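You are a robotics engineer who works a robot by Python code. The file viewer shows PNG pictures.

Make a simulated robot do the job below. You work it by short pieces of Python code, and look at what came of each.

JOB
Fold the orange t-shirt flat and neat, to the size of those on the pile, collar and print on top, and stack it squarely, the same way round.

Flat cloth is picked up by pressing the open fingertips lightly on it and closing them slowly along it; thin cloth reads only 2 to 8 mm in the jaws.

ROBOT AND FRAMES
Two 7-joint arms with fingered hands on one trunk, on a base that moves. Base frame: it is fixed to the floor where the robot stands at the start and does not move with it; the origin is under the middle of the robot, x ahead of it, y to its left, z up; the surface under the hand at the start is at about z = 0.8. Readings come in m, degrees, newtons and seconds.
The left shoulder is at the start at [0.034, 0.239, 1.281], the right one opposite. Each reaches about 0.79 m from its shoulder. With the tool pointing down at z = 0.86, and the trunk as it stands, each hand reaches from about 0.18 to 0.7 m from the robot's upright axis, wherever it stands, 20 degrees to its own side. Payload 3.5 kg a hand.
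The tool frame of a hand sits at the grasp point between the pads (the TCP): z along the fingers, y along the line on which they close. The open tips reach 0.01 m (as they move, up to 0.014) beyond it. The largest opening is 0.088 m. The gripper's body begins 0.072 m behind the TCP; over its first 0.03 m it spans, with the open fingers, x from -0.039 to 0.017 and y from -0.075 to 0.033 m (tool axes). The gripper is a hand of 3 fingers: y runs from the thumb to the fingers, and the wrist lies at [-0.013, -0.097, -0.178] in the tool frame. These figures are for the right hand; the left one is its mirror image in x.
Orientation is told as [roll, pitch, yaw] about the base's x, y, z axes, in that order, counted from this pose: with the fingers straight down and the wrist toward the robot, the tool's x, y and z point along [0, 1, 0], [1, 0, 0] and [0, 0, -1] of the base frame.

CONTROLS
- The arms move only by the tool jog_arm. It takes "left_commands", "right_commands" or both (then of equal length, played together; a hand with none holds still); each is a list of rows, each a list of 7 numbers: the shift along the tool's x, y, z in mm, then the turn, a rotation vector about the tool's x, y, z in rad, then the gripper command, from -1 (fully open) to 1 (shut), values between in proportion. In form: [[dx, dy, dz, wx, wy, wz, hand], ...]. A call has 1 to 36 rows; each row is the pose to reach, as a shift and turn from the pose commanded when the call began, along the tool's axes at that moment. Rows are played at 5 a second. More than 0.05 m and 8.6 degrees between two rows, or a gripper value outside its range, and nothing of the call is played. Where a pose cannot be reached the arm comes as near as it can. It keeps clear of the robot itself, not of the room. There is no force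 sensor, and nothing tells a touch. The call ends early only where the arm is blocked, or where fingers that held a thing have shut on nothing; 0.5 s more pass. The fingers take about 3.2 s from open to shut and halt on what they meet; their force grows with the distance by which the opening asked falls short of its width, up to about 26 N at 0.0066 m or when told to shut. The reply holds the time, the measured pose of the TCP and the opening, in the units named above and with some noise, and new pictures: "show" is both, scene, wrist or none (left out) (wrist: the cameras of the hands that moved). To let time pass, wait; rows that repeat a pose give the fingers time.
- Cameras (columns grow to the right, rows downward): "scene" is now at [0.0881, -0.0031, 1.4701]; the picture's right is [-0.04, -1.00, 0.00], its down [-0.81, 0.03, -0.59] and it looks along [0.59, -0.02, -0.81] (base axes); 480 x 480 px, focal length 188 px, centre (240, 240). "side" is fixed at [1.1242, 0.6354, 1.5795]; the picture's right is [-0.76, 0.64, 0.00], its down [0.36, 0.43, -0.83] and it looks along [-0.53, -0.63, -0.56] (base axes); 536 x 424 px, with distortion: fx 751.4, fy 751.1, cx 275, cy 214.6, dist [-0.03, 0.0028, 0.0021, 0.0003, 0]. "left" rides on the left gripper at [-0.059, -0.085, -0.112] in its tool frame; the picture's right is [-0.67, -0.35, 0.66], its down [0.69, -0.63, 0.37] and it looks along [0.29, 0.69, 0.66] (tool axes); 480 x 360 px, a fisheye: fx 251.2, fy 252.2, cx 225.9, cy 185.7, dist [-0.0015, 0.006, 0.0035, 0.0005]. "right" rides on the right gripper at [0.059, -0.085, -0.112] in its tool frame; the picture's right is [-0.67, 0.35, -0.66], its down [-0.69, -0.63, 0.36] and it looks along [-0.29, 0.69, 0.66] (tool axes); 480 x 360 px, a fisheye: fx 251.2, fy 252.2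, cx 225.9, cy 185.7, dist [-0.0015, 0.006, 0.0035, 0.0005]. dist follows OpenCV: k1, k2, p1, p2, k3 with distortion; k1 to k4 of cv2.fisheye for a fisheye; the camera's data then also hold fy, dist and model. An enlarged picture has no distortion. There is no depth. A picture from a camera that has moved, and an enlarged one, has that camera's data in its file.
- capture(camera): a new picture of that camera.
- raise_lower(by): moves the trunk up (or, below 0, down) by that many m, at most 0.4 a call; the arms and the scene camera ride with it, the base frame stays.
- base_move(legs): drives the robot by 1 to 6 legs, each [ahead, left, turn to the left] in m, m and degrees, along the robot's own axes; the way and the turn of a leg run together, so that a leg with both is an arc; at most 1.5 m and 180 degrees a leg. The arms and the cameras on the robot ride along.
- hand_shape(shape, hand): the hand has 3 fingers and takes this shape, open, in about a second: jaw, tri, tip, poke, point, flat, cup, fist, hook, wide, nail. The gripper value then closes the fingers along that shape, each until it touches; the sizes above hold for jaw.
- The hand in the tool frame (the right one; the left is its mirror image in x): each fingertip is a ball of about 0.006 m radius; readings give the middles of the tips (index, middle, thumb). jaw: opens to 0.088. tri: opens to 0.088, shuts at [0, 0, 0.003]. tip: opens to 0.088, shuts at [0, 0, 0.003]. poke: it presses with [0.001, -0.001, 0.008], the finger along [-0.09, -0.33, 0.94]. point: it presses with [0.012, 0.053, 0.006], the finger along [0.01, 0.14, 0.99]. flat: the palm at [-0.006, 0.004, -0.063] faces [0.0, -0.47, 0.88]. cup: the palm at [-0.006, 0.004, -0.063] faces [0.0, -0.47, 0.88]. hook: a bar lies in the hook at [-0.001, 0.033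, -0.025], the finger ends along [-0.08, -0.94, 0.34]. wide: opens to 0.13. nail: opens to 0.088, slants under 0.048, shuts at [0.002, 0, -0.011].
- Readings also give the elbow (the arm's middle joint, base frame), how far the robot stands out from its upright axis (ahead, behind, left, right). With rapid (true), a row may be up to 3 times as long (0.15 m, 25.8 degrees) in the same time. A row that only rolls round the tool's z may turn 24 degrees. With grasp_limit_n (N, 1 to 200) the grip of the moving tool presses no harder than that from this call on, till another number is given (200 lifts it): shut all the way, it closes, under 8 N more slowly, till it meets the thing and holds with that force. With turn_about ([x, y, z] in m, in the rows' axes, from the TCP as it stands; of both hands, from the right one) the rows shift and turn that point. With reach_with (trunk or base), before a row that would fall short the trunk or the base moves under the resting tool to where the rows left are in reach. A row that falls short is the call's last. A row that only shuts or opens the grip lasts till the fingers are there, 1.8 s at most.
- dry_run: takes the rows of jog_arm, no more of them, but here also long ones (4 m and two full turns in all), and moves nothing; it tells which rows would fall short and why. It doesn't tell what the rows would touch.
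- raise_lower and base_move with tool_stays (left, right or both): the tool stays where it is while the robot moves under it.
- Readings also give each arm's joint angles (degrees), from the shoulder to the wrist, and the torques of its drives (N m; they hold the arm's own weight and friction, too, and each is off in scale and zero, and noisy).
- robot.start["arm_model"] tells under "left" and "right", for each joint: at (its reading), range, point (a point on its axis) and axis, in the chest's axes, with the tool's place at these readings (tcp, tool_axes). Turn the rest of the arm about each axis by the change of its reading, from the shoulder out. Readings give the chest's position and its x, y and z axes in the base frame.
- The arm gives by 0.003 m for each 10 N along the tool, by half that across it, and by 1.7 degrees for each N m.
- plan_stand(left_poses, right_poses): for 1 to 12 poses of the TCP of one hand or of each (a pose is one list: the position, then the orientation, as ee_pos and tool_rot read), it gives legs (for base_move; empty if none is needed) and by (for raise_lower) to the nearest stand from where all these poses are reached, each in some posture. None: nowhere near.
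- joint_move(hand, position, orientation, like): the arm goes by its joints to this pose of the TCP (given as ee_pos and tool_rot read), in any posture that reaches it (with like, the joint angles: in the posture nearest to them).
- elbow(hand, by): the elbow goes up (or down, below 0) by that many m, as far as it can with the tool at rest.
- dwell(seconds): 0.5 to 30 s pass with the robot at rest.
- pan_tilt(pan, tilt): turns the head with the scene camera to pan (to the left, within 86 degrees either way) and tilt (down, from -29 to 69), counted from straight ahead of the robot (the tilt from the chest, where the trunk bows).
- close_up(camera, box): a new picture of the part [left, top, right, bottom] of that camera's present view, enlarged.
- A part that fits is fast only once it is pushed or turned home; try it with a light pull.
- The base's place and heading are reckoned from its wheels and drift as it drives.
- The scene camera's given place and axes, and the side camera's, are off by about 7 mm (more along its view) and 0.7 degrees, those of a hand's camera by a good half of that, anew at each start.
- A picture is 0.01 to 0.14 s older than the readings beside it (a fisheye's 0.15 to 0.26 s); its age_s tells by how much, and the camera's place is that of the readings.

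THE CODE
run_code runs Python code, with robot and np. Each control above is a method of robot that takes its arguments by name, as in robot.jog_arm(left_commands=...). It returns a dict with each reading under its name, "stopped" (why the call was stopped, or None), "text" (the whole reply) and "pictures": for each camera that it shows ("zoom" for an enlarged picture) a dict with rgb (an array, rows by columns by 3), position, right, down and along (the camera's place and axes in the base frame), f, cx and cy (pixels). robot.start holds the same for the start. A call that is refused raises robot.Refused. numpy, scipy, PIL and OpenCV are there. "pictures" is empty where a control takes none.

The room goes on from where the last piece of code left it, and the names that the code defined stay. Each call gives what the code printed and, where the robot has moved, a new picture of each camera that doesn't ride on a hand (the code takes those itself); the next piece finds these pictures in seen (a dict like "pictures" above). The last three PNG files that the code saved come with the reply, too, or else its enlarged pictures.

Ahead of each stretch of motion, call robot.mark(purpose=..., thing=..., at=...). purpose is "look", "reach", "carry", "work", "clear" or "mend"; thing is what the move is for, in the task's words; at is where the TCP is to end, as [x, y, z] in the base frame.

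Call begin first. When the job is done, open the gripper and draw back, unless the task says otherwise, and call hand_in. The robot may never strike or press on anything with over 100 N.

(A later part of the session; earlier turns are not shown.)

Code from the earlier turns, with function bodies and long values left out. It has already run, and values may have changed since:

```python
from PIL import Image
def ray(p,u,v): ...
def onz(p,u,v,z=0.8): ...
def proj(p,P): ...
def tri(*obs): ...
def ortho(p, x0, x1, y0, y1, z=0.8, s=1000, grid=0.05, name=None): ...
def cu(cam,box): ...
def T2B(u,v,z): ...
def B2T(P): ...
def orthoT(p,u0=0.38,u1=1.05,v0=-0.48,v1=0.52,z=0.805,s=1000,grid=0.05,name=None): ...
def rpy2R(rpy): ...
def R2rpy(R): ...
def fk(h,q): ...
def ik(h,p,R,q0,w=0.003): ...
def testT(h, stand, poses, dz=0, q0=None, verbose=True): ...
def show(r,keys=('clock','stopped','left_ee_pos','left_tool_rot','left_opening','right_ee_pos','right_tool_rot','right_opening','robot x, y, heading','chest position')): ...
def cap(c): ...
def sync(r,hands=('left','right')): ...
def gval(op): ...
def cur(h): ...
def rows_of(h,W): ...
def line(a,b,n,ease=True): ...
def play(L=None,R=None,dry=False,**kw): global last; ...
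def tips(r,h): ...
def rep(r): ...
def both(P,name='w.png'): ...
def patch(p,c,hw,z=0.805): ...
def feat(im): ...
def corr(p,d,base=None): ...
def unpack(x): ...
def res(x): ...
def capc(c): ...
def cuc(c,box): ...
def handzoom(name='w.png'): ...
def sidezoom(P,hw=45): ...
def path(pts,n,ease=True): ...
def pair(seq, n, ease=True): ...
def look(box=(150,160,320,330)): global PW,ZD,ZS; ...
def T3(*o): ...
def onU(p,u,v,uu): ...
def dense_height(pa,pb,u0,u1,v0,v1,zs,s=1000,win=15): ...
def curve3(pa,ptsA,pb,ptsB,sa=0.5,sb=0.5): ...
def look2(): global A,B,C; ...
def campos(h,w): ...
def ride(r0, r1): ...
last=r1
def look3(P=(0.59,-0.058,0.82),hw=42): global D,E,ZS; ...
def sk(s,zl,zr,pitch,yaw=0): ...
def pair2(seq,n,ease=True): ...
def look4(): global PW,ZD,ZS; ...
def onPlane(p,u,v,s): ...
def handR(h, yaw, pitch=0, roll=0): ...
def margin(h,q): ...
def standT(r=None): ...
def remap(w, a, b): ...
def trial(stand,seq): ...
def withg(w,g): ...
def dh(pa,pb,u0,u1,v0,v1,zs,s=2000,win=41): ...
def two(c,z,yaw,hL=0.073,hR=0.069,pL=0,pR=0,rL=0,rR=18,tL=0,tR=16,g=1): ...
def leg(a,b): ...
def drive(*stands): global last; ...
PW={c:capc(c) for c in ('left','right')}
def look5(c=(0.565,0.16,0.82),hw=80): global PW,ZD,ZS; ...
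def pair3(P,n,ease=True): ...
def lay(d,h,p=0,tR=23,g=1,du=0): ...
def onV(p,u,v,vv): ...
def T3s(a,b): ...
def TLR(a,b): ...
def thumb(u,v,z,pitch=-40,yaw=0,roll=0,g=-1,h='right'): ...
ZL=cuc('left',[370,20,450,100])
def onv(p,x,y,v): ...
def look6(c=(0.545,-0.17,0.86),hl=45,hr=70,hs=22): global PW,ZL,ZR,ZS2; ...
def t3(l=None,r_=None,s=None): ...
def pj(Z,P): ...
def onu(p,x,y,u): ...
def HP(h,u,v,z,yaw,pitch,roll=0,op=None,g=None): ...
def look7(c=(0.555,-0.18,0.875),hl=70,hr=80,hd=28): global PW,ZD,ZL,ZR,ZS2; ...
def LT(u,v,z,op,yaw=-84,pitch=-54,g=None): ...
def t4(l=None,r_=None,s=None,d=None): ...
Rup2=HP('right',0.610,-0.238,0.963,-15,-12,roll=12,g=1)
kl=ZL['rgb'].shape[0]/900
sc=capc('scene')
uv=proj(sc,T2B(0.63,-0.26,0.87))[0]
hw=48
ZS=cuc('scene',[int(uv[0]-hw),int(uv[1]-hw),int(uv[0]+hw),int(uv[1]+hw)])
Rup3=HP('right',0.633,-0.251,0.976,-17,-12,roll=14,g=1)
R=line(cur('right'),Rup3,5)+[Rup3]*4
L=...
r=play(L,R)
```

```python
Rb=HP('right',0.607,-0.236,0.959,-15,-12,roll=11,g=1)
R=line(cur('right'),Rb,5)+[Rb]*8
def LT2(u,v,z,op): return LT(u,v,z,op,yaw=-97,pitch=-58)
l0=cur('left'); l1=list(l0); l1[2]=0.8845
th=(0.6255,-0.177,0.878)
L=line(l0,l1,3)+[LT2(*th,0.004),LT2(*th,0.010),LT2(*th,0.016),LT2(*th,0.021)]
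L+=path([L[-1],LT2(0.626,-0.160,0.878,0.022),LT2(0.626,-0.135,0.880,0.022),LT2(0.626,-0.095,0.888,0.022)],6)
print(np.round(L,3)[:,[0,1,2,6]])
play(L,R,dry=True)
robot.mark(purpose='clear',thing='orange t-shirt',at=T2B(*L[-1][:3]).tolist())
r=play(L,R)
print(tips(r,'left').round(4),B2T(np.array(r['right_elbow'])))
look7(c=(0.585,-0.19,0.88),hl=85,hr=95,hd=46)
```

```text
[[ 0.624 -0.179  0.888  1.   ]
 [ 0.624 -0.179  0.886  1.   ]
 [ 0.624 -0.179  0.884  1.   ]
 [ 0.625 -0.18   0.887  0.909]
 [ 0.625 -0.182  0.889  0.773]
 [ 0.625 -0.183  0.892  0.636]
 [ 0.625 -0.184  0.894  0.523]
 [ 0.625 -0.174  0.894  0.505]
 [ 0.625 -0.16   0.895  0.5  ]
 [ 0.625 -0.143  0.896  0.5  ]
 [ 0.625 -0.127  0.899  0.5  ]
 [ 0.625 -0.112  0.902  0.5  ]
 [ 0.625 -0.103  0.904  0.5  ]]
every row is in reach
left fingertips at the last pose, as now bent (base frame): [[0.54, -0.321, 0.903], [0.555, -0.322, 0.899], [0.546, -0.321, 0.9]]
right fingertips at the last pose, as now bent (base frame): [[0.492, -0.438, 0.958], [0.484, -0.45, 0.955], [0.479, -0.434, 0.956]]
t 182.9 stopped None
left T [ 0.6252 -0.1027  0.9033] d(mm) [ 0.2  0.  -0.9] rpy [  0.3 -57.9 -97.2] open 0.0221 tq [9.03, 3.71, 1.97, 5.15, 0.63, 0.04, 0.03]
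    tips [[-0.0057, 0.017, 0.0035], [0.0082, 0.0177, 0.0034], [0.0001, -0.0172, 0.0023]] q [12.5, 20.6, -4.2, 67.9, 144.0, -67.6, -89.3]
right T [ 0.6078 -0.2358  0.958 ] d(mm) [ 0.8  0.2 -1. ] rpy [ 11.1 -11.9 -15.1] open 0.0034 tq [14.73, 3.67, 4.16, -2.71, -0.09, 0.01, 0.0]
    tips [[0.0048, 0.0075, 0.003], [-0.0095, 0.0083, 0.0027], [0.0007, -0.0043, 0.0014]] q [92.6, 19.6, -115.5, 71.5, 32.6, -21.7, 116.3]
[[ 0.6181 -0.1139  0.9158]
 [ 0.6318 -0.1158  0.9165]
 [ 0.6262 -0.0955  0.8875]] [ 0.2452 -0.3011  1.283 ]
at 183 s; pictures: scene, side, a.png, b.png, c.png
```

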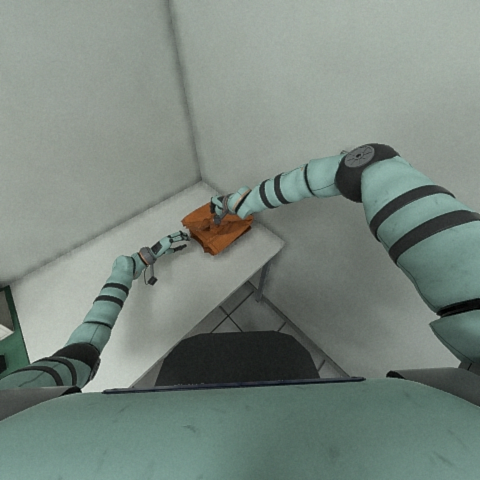

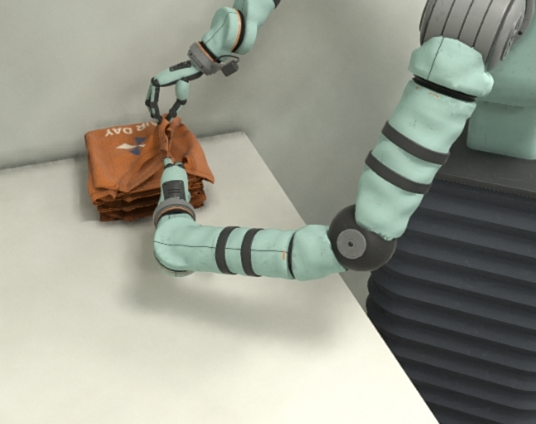

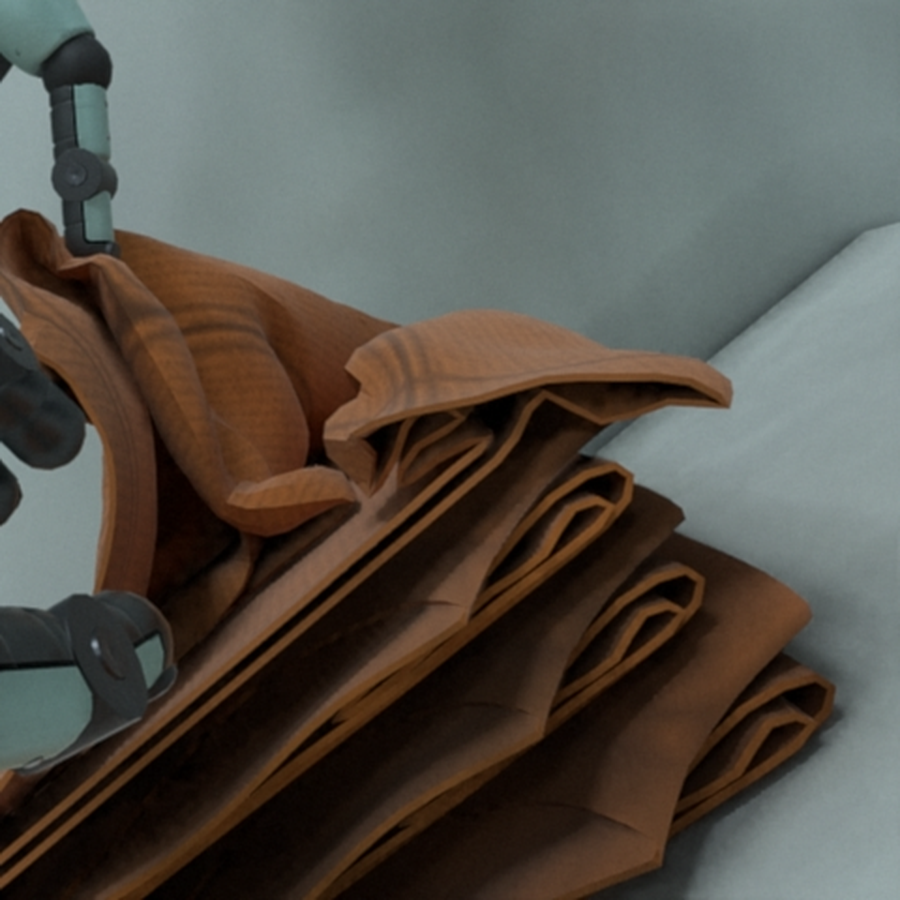

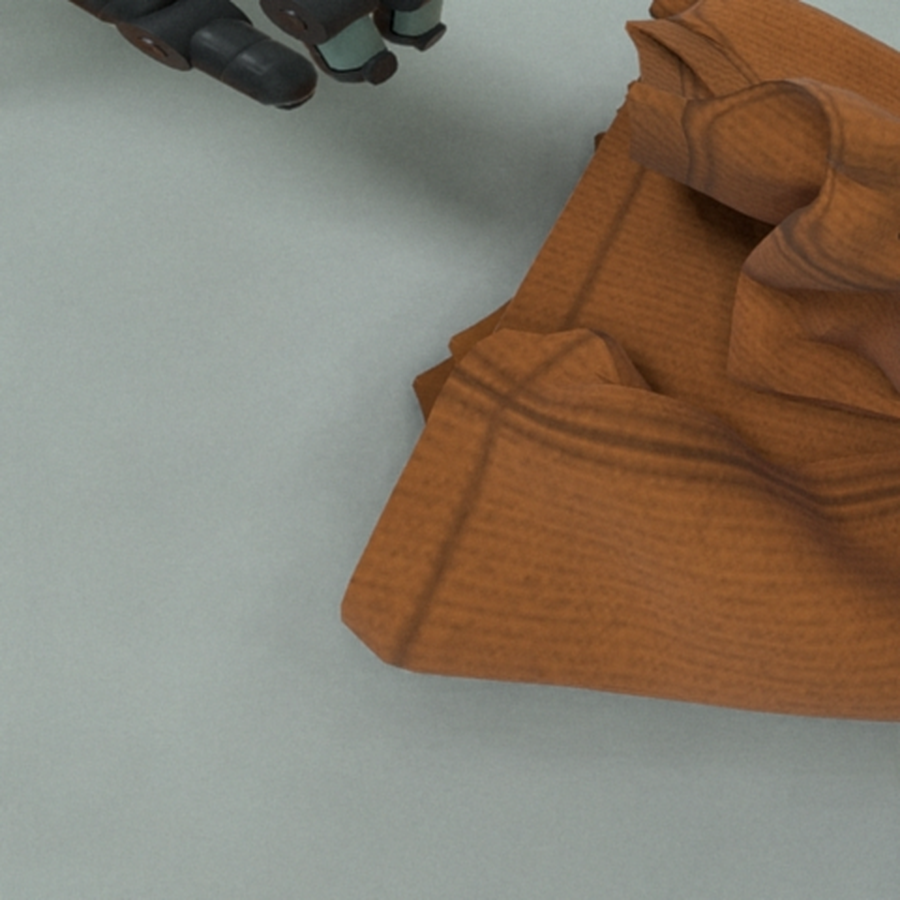

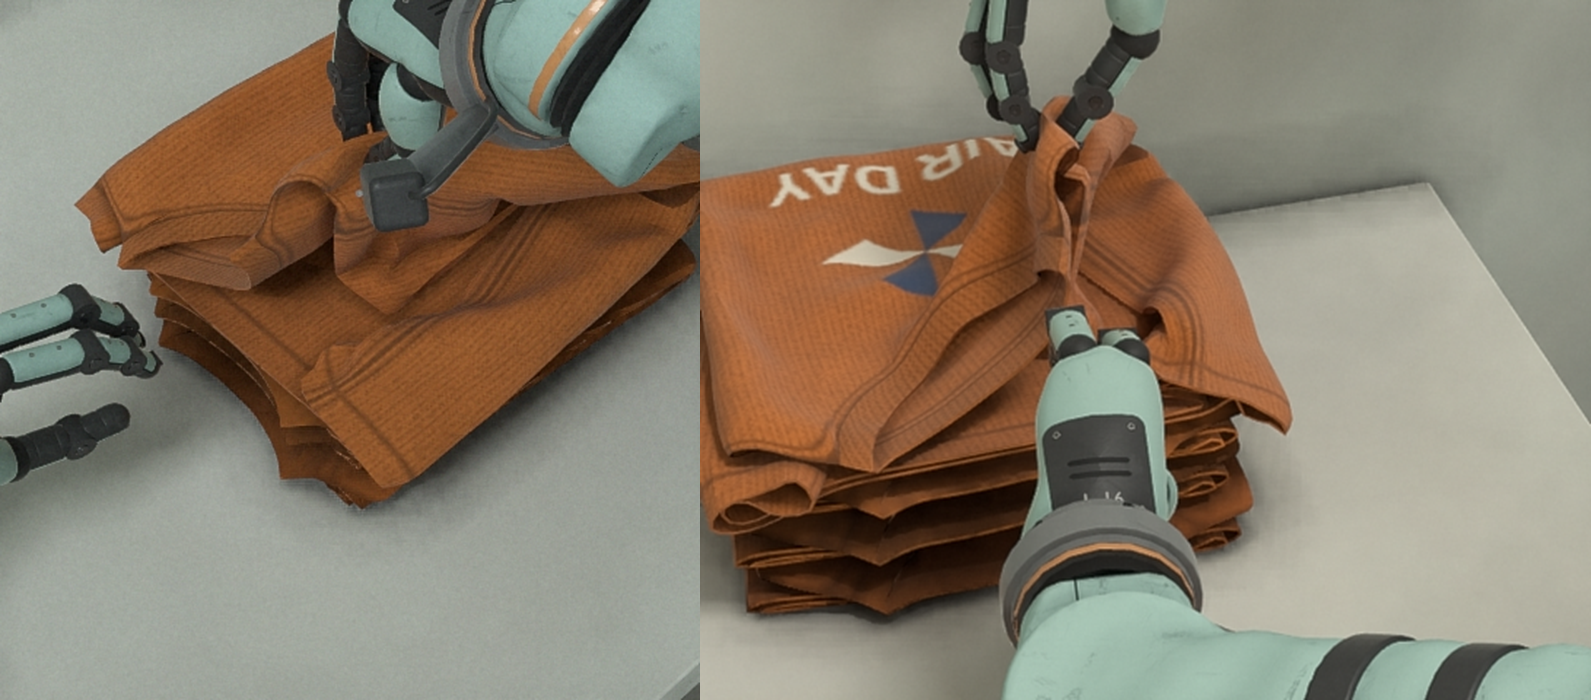

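```python
print('apex',t4((731,385),(342,612),(376,485),(1292,418)))
print('apex2',t4((731,405),(390,665),(398,488),(1288,432)))
print('S',t4((328,440),(497,330),(303,380)))
kl=ZL['rgb'].shape[0]/900
for n,a in [('body bend',(542,395)),('body low',(605,425)),('inner bend',(490,438)),('inner2',(460,413)),('inner low',(365,488))]:
    print(n,[onv(ZL,a[0]*kl,a[1]*kl,v).round(4) for v in (-0.160,-0.168)])
sc=capc('scene'); uv=proj(sc,T2B(0.63,-0.26,0.87))[0]; hw=48
ZS=cuc('scene',[int(uv[0]-hw),int(uv[1]-hw),int(uv[0]+hw),int(uv[1]+hw)])
orthoT(ZS,0.48,0.80,-0.44,-0.10,z=0.87,s=2600,grid=0.02,name='o1.png')
uv=proj(PW['left'],T2B(0.565,-0.165,0.872))[0]
Zl=cuc('left',[int(uv[0]-50),int(uv[1]-40),int(uv[0]+50),int(uv[1]+40)]); Image.fromarray(Zl['rgb']).resize((1000,1000),Image.LANCZOS).save('o2.png')
both(PW)
```

```text
apex (array([ 0.5378, -0.1646,  0.8523]), array([0.004 , 0.0006, 0.0031, 0.0041]))
apex2 (array([ 0.5355, -0.1756,  0.8431]), array([0.0031, 0.0047, 0.0034, 0.0015]))
S (array([ 0.5887, -0.1649,  0.8829]), array([0.0044, 0.0041, 0.0016]))
body bend [array([ 0.5615, -0.16  ,  0.8669]), array([ 0.5605, -0.168 ,  0.8658])]
body low [array([ 0.5579, -0.16  ,  0.8569]), array([ 0.5568, -0.168 ,  0.8554])]
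inner bend [array([ 0.5726, -0.16  ,  0.867 ]), array([ 0.572 , -0.168 ,  0.8659])]
inner2 [array([ 0.5731, -0.16  ,  0.8733]), array([ 0.5726, -0.168 ,  0.8725])]
inner low [array([ 0.5938, -0.16  ,  0.8741]), array([ 0.5941, -0.168 ,  0.8733])]
at 183 s; pictures: o1.png, o2.png, w.png
```

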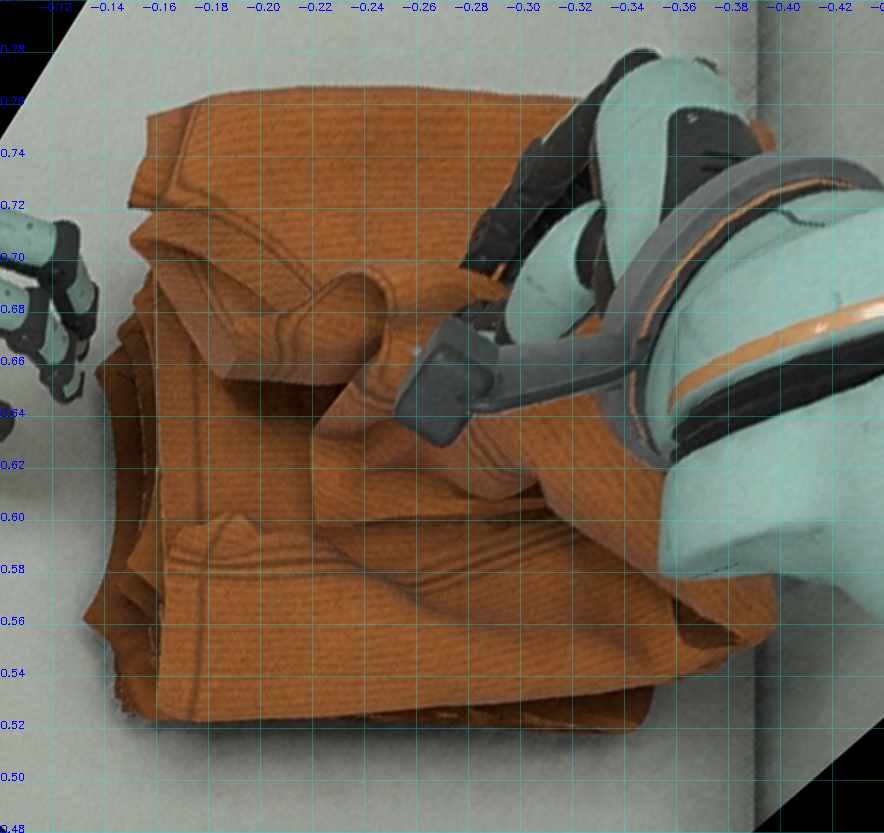

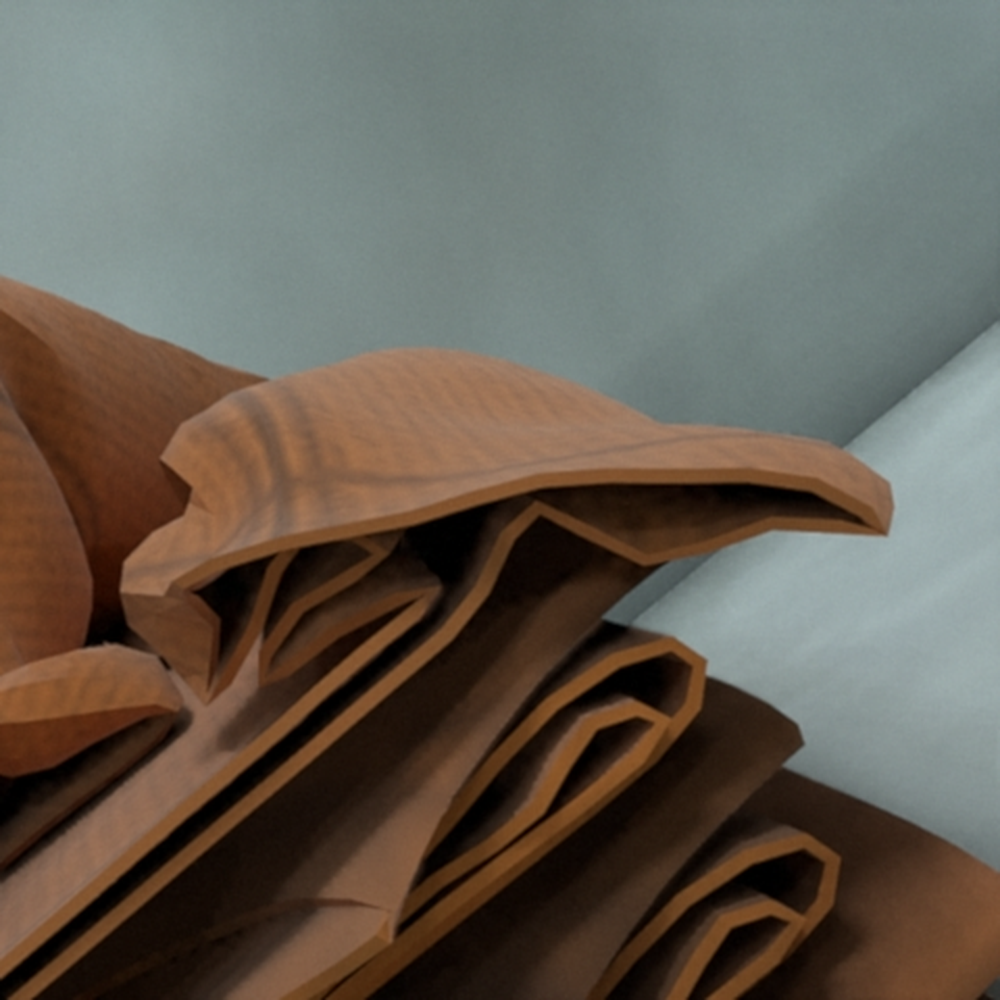

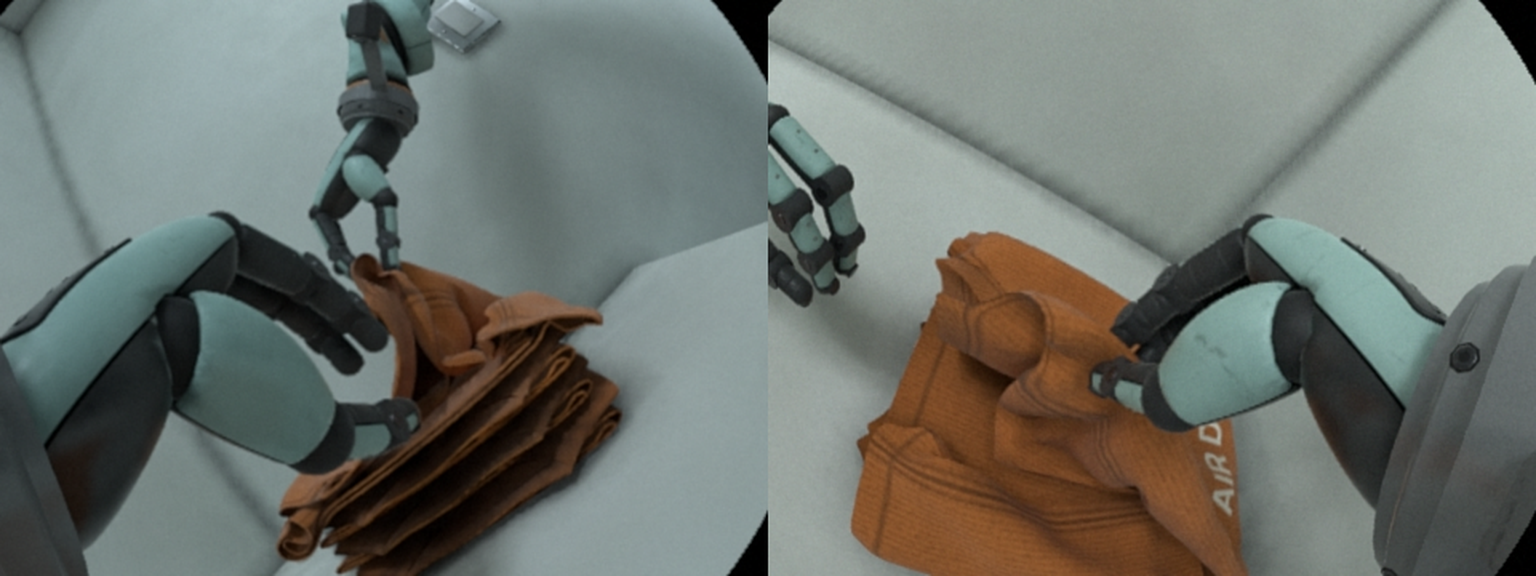

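```python
def LF(u,v,z,op=0.062,yaw=-93,pitch=-42):
    o=handR('left',yaw,pitch,0); p=np.array([u,v,z])-rpy2R(o)@np.array([0.002,op/2+0.006,0.003])
    return [*p,*o,gval(op)]
A=[LF(0.595,-0.15,0.915,0.05,-95,-48),LF(0.579,-0.176,0.900),LF(0.578,-0.179,0.878)]
L=path([cur('left')]+A,10)+line(A[2],LF(0.611,-0.180,0.8755),7)
for w in L[::2]:
    R_=rpy2R(w[3:6]); op=(1-w[6])/2*0.088
    print(np.round(w[:3],3),'thumb',(np.array(w[:3])+R_@[0,-op/2-0.006,0.002]).round(3),'cam',campos('left',w).round(3))
play(L,None,dry=True)
```

```text
[ 0.62  -0.106  0.904] thumb [ 0.621 -0.097  0.886] cam [0.578 0.04  0.895]
[ 0.607 -0.116  0.9  ] thumb [ 0.609 -0.102  0.878] cam [0.563 0.03  0.901]
[ 0.593 -0.129  0.893] thumb [ 0.594 -0.109  0.868] cam [0.545 0.015 0.906]
[ 0.58  -0.145  0.881] thumb [ 0.581 -0.119  0.855] cam [ 0.528 -0.003  0.907]
[ 0.578 -0.149  0.864] thumb [ 0.579 -0.123  0.837] cam [ 0.526 -0.008  0.89 ]
[ 0.581 -0.15   0.855] thumb [ 0.582 -0.123  0.829] cam [ 0.529 -0.009  0.882]
[ 0.591 -0.15   0.854] thumb [ 0.592 -0.124  0.828] cam [ 0.539 -0.009  0.881]
[ 0.603 -0.15   0.854] thumb [ 0.604 -0.124  0.827] cam [ 0.551 -0.009  0.88 ]
[ 0.611 -0.15   0.853] thumb [ 0.612 -0.124  0.827] cam [ 0.559 -0.009  0.879]
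every row is in reach
left fingertips at the last pose, as now bent (base frame): [[0.506, -0.371, 0.861], [0.519, -0.377, 0.861], [0.521, -0.349, 0.839]]
at 183 s; pictures: scene, side
```

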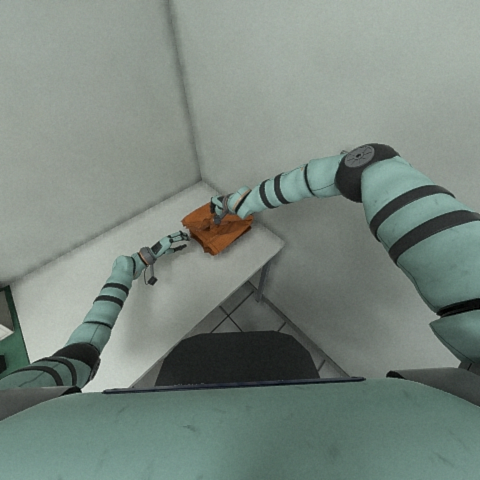

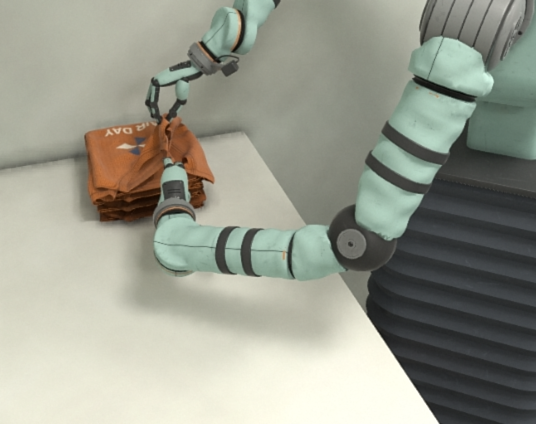

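```python
robot.mark(purpose='mend',thing='orange t-shirt',at=T2B(*L[-1][:3]).tolist())
r=play(L,None)
print(tips(r,'left').round(4))
look7(c=(0.585,-0.19,0.875),hl=100,hr=95,hd=46)
```

```text
t 186.6 stopped None
left T [ 0.6113 -0.1505  0.8527] d(mm) [ 0.8 -0.1 -0.3] rpy [ -0.1 -41.9 -93.1] open 0.0613 tq [9.67, 3.25, 2.31, 4.76, 0.24, 0.27, 0.05]
    tips [[-0.0049, 0.0371, 0.0027], [0.0101, 0.0373, 0.0035], [0.0004, -0.0378, 0.0023]] q [16.2, 19.3, -13.8, 68.3, 121.1, -47.2, -82.4]
right T [ 0.6076 -0.236   0.9581] d(mm) [ 0.6 -0.  -0.9] rpy [ 11.1 -11.9 -15.1] open 0.0034 tq [14.59, 4.18, 4.16, -2.6, -0.1, 0.01, -0.01]
    tips [[0.0048, 0.0075, 0.003], [-0.0095, 0.0083, 0.0027], [0.0007, -0.0043, 0.0014]] q [92.6, 19.6, -115.5, 71.6, 32.6, -21.8, 116.3]
[[ 0.6049 -0.1796  0.8755]
 [ 0.6198 -0.1811  0.875 ]
 [ 0.6132 -0.124   0.8257]]
at 187 s; pictures: scene, side, a.png, b.png, c.png
```

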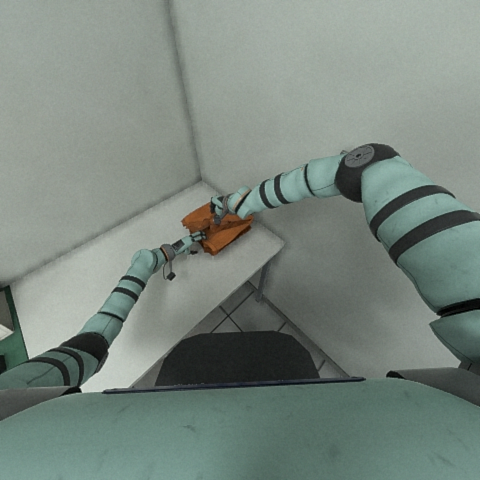

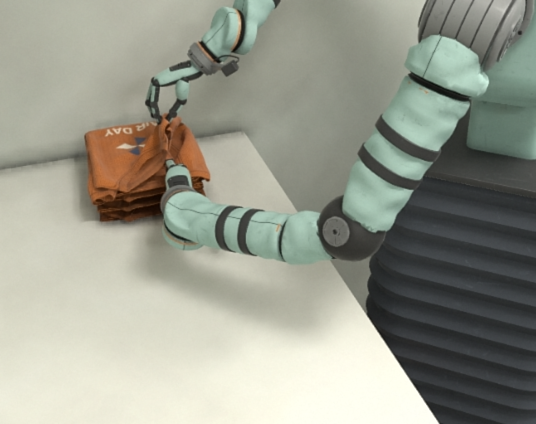

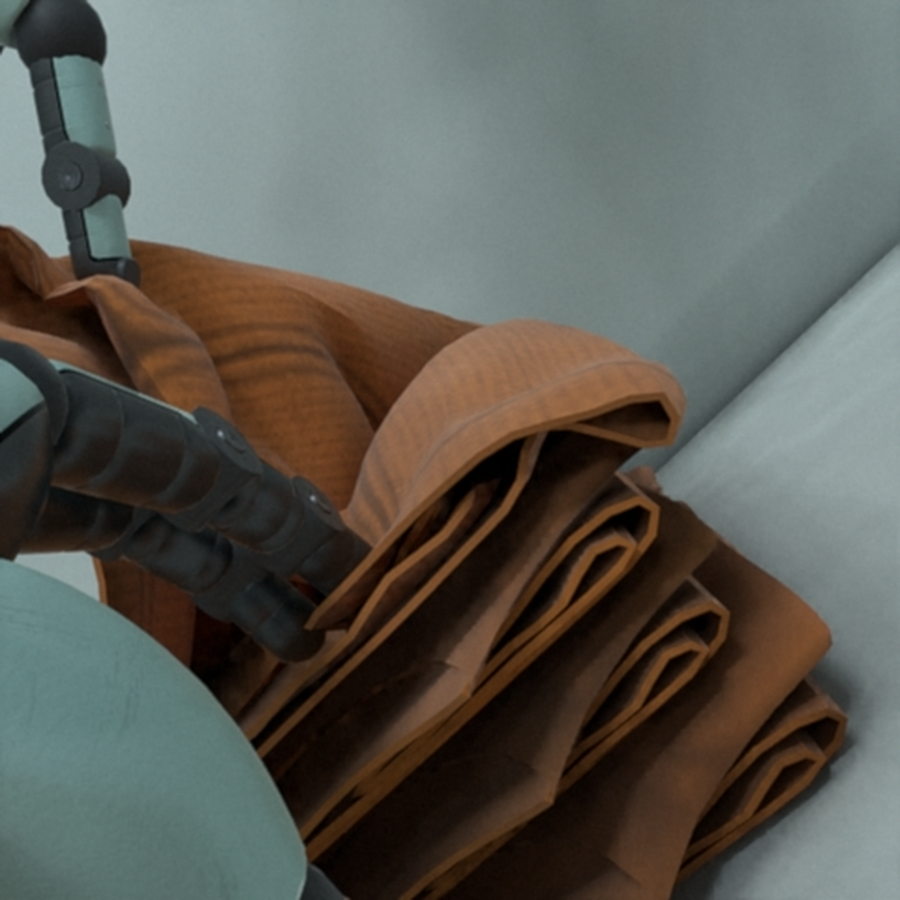

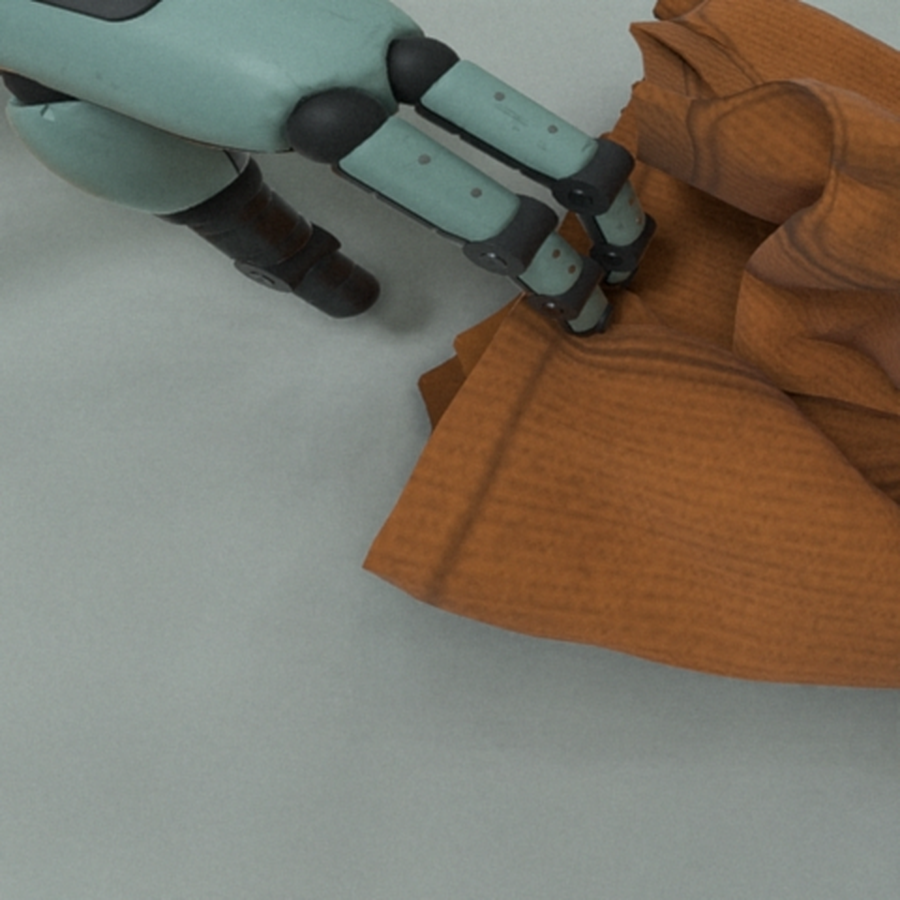

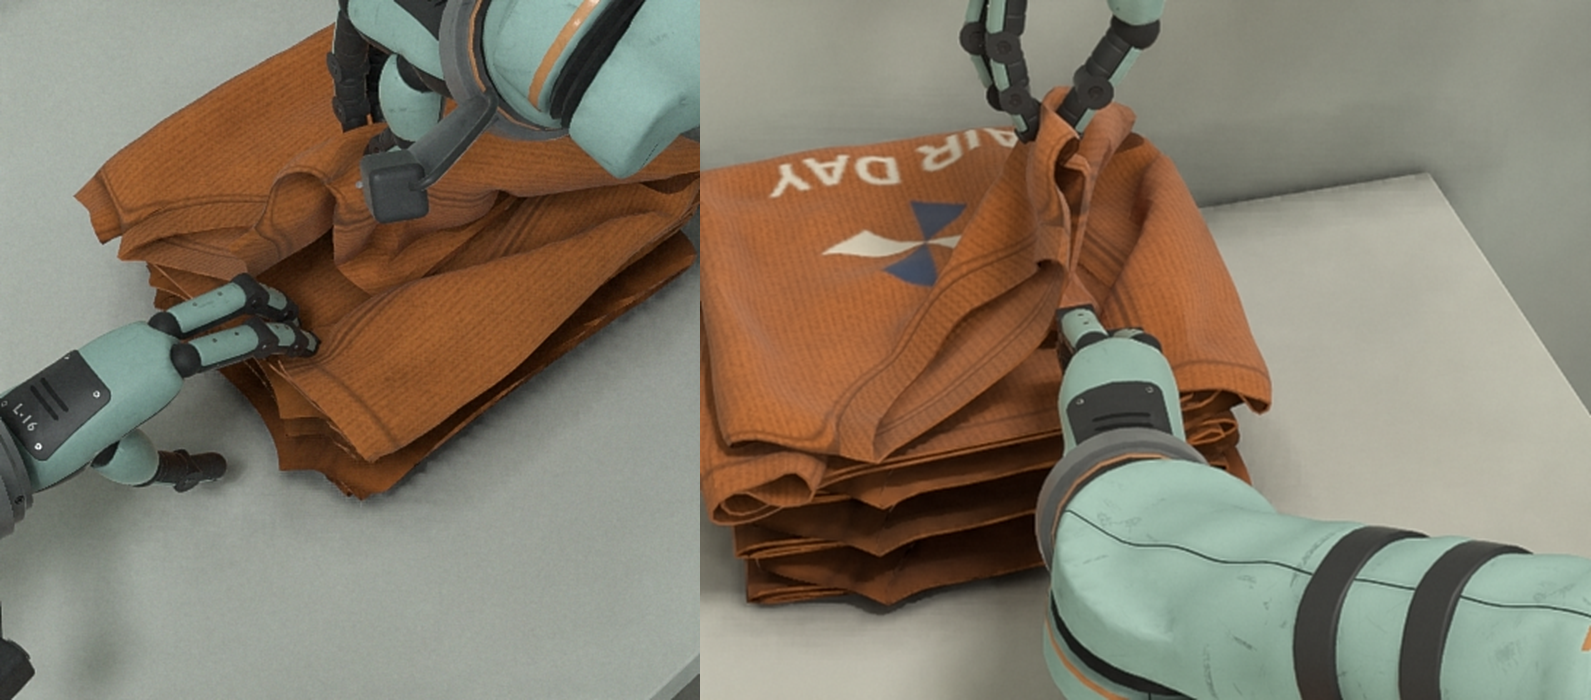

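```python
Rd=HP('right',0.565,-0.211,0.894,-10,-15,g=1)
R=path([cur('right'),HP('right',0.588,-0.226,0.946,-12,-13,roll=4,g=1),HP('right',0.572,-0.216,0.92,-10,-15,g=1),Rd],10)
Lh=LF(0.617,-0.180,0.8755)
L=line(cur('left'),Lh,4)+[Lh]*6
play(L,R,dry=True)
robot.mark(purpose='mend',thing='orange t-shirt',at=T2B(*Rd[:3]).tolist())
r=play(L,R)
print(tips(r,'left').round(4),tips(r,'right').round(4))
look7(c=(0.585,-0.19,0.88),hl=100,hr=105,hd=46)
```

```text
every row is in reach
left fingertips at the last pose, as now bent (base frame): [[0.505, -0.387, 0.875], [0.519, -0.393, 0.875], [0.533, -0.337, 0.825]]
right fingertips at the last pose, as now bent (base frame): [[0.462, -0.399, 0.892], [0.455, -0.412, 0.892], [0.449, -0.396, 0.891]]
t 189.1 stopped None
left T [ 0.6172 -0.1504  0.8527] d(mm) [ 0.6  0.  -0.3] rpy [ -0.1 -41.9 -93.1] open 0.0616 tq [10.27, 3.1, 2.09, 4.87, 0.46, 0.1, -0.03]
    tips [[-0.0051, 0.0368, 0.0049], [0.0101, 0.0373, 0.0035], [0.0004, -0.0378, 0.0023]] q [17.0, 19.3, -13.3, 66.8, 121.9, -48.1, -82.8]
right T [ 0.5652 -0.2104  0.8932] d(mm) [ 0.2  0.6 -0.8] rpy [  0.1 -14.9  -9.8] open 0.0034 tq [13.09, 2.63, 4.36, -1.38, -0.25, -0.06, -0.05]
    tips [[0.0048, 0.0075, 0.003], [-0.0095, 0.0083, 0.0027], [0.0007, -0.0043, 0.0014]] q [83.7, 18.1, -114.2, 78.9, 19.8, -41.2, 122.7]
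[[ 0.6104 -0.1807  0.8736]
 [ 0.6256 -0.181   0.875 ]
 [ 0.619  -0.1239  0.8257]] [[ 0.574  -0.207   0.8922]
 [ 0.5722 -0.2212  0.8927]
 [ 0.5616 -0.2091  0.8907]]
at 189 s; pictures: scene, side, a.png, b.png, c.png
```

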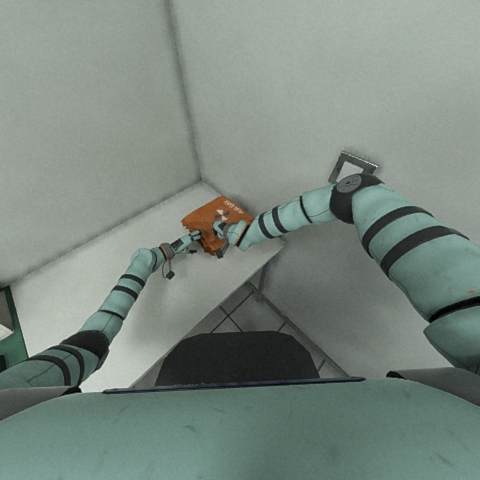

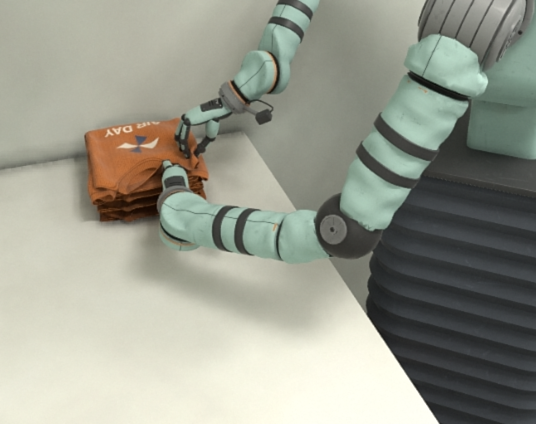

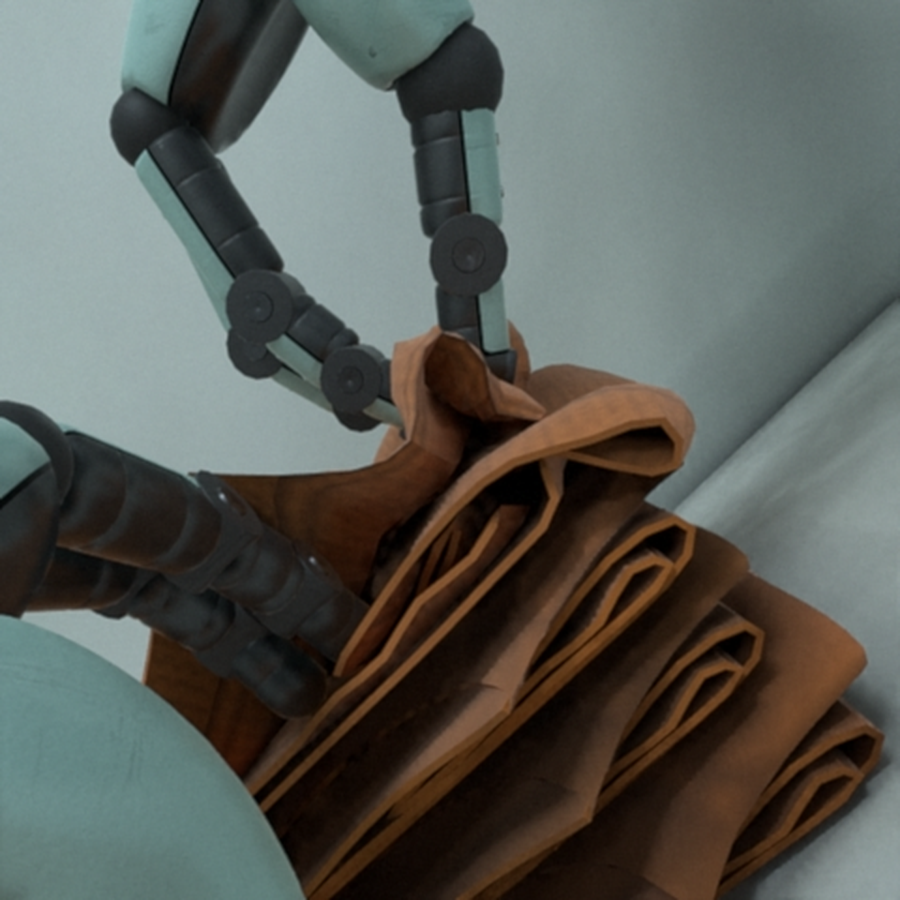

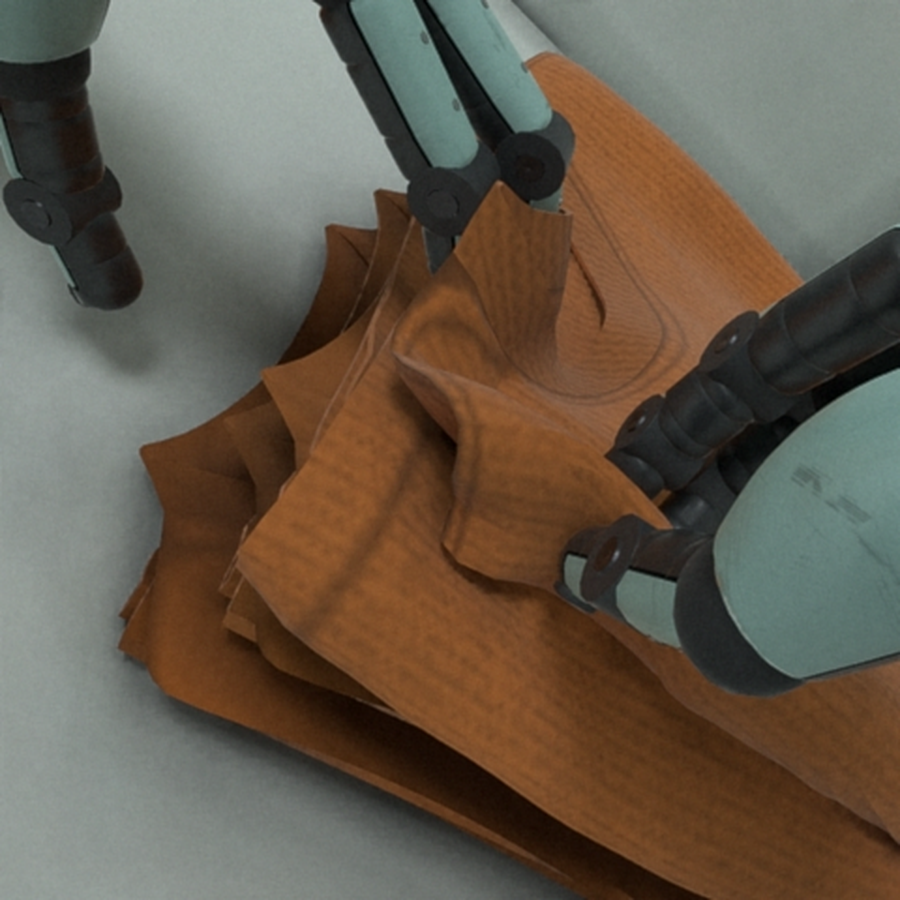

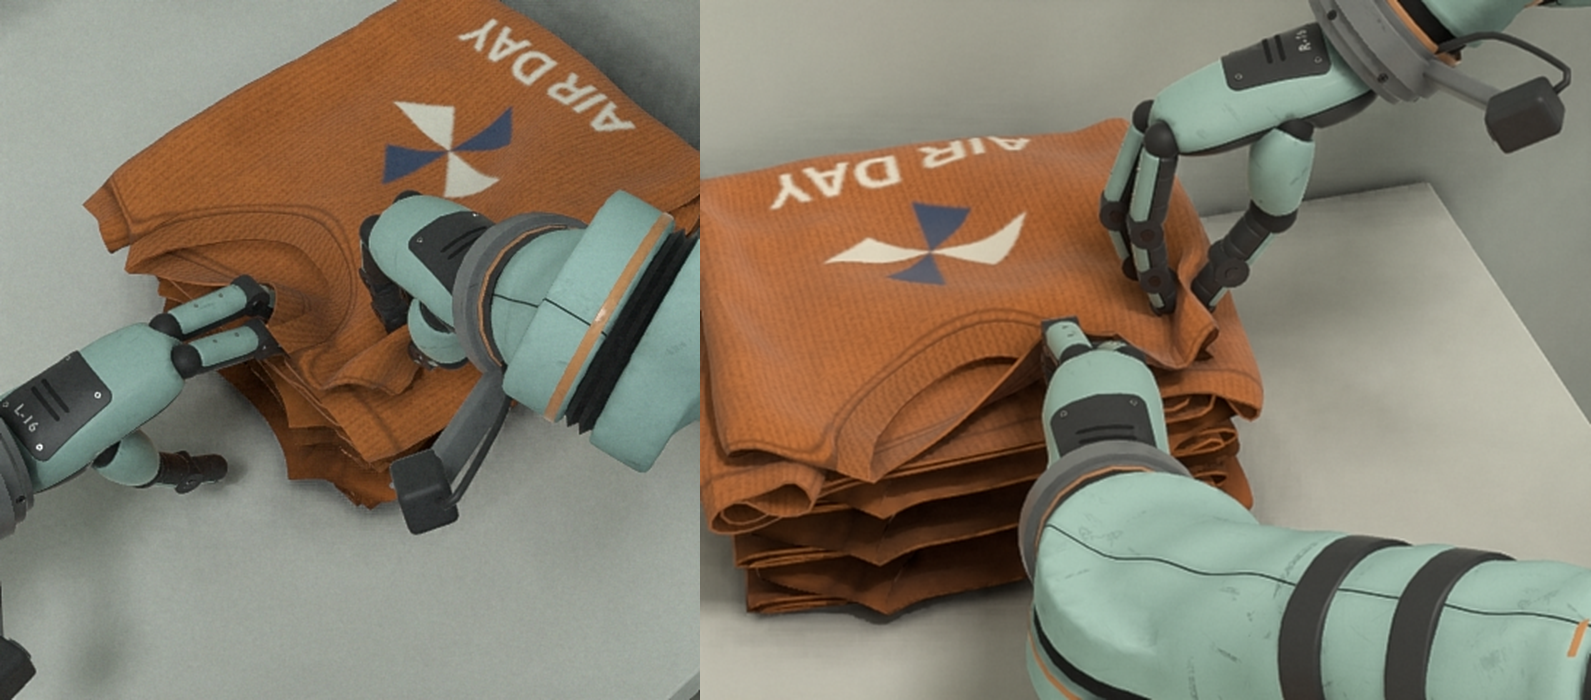

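```python
Rd2=HP('right',0.565,-0.211,0.888,-10,-15,g=1)
R=line(cur('right'),Rd2,2)+[Rd2]*7
L=[cur('left')]+path([cur('left'),LF(0.617,-0.177,0.881),LF(0.617,-0.155,0.884),LF(0.62,-0.125,0.892),LF(0.63,-0.085,0.915)],8)
robot.mark(purpose='clear',thing='orange t-shirt',at=T2B(*L[-1][:3]).tolist())
r=play(L,R)
print(tips(r,'left').round(4),tips(r,'right').round(4))
look7(c=(0.585,-0.19,0.88),hl=75,hr=105,hd=46)
```

```text
t 191.6 stopped None
left T [ 0.6307 -0.0551  0.8922] d(mm) [ 1.2  0.3 -0.3] rpy [  0.  -41.8 -93.1] open 0.0616 tq [8.01, 5.67, 3.37, 4.53, 0.56, 0.15, 0.0]
    tips [[-0.0058, 0.037, 0.0042], [0.0101, 0.0373, 0.0035], [0.0004, -0.0378, 0.0023]] q [5.5, 31.1, -9.1, 84.1, 125.6, -51.9, -74.1]
right T [ 0.5648 -0.2107  0.8873] d(mm) [-0.2  0.3 -0.7] rpy [  0.1 -14.8  -9.8] open 0.0034 tq [13.28, 3.43, 4.23, -1.14, -0.21, -0.1, 0.0]
    tips [[0.0048, 0.0075, 0.003], [-0.0095, 0.0083, 0.0027], [0.0007, -0.0043, 0.0014]] q [82.7, 17.8, -114.0, 77.9, 19.0, -40.9, 122.5]
[[ 0.6233 -0.0851  0.9137]
 [ 0.6392 -0.0858  0.9145]
 [ 0.6326 -0.0285  0.8653]] [[ 0.5735 -0.2073  0.8863]
 [ 0.5718 -0.2215  0.8868]
 [ 0.5612 -0.2093  0.8848]]
at 192 s; pictures: scene, side, a.png, b.png, c.png
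```

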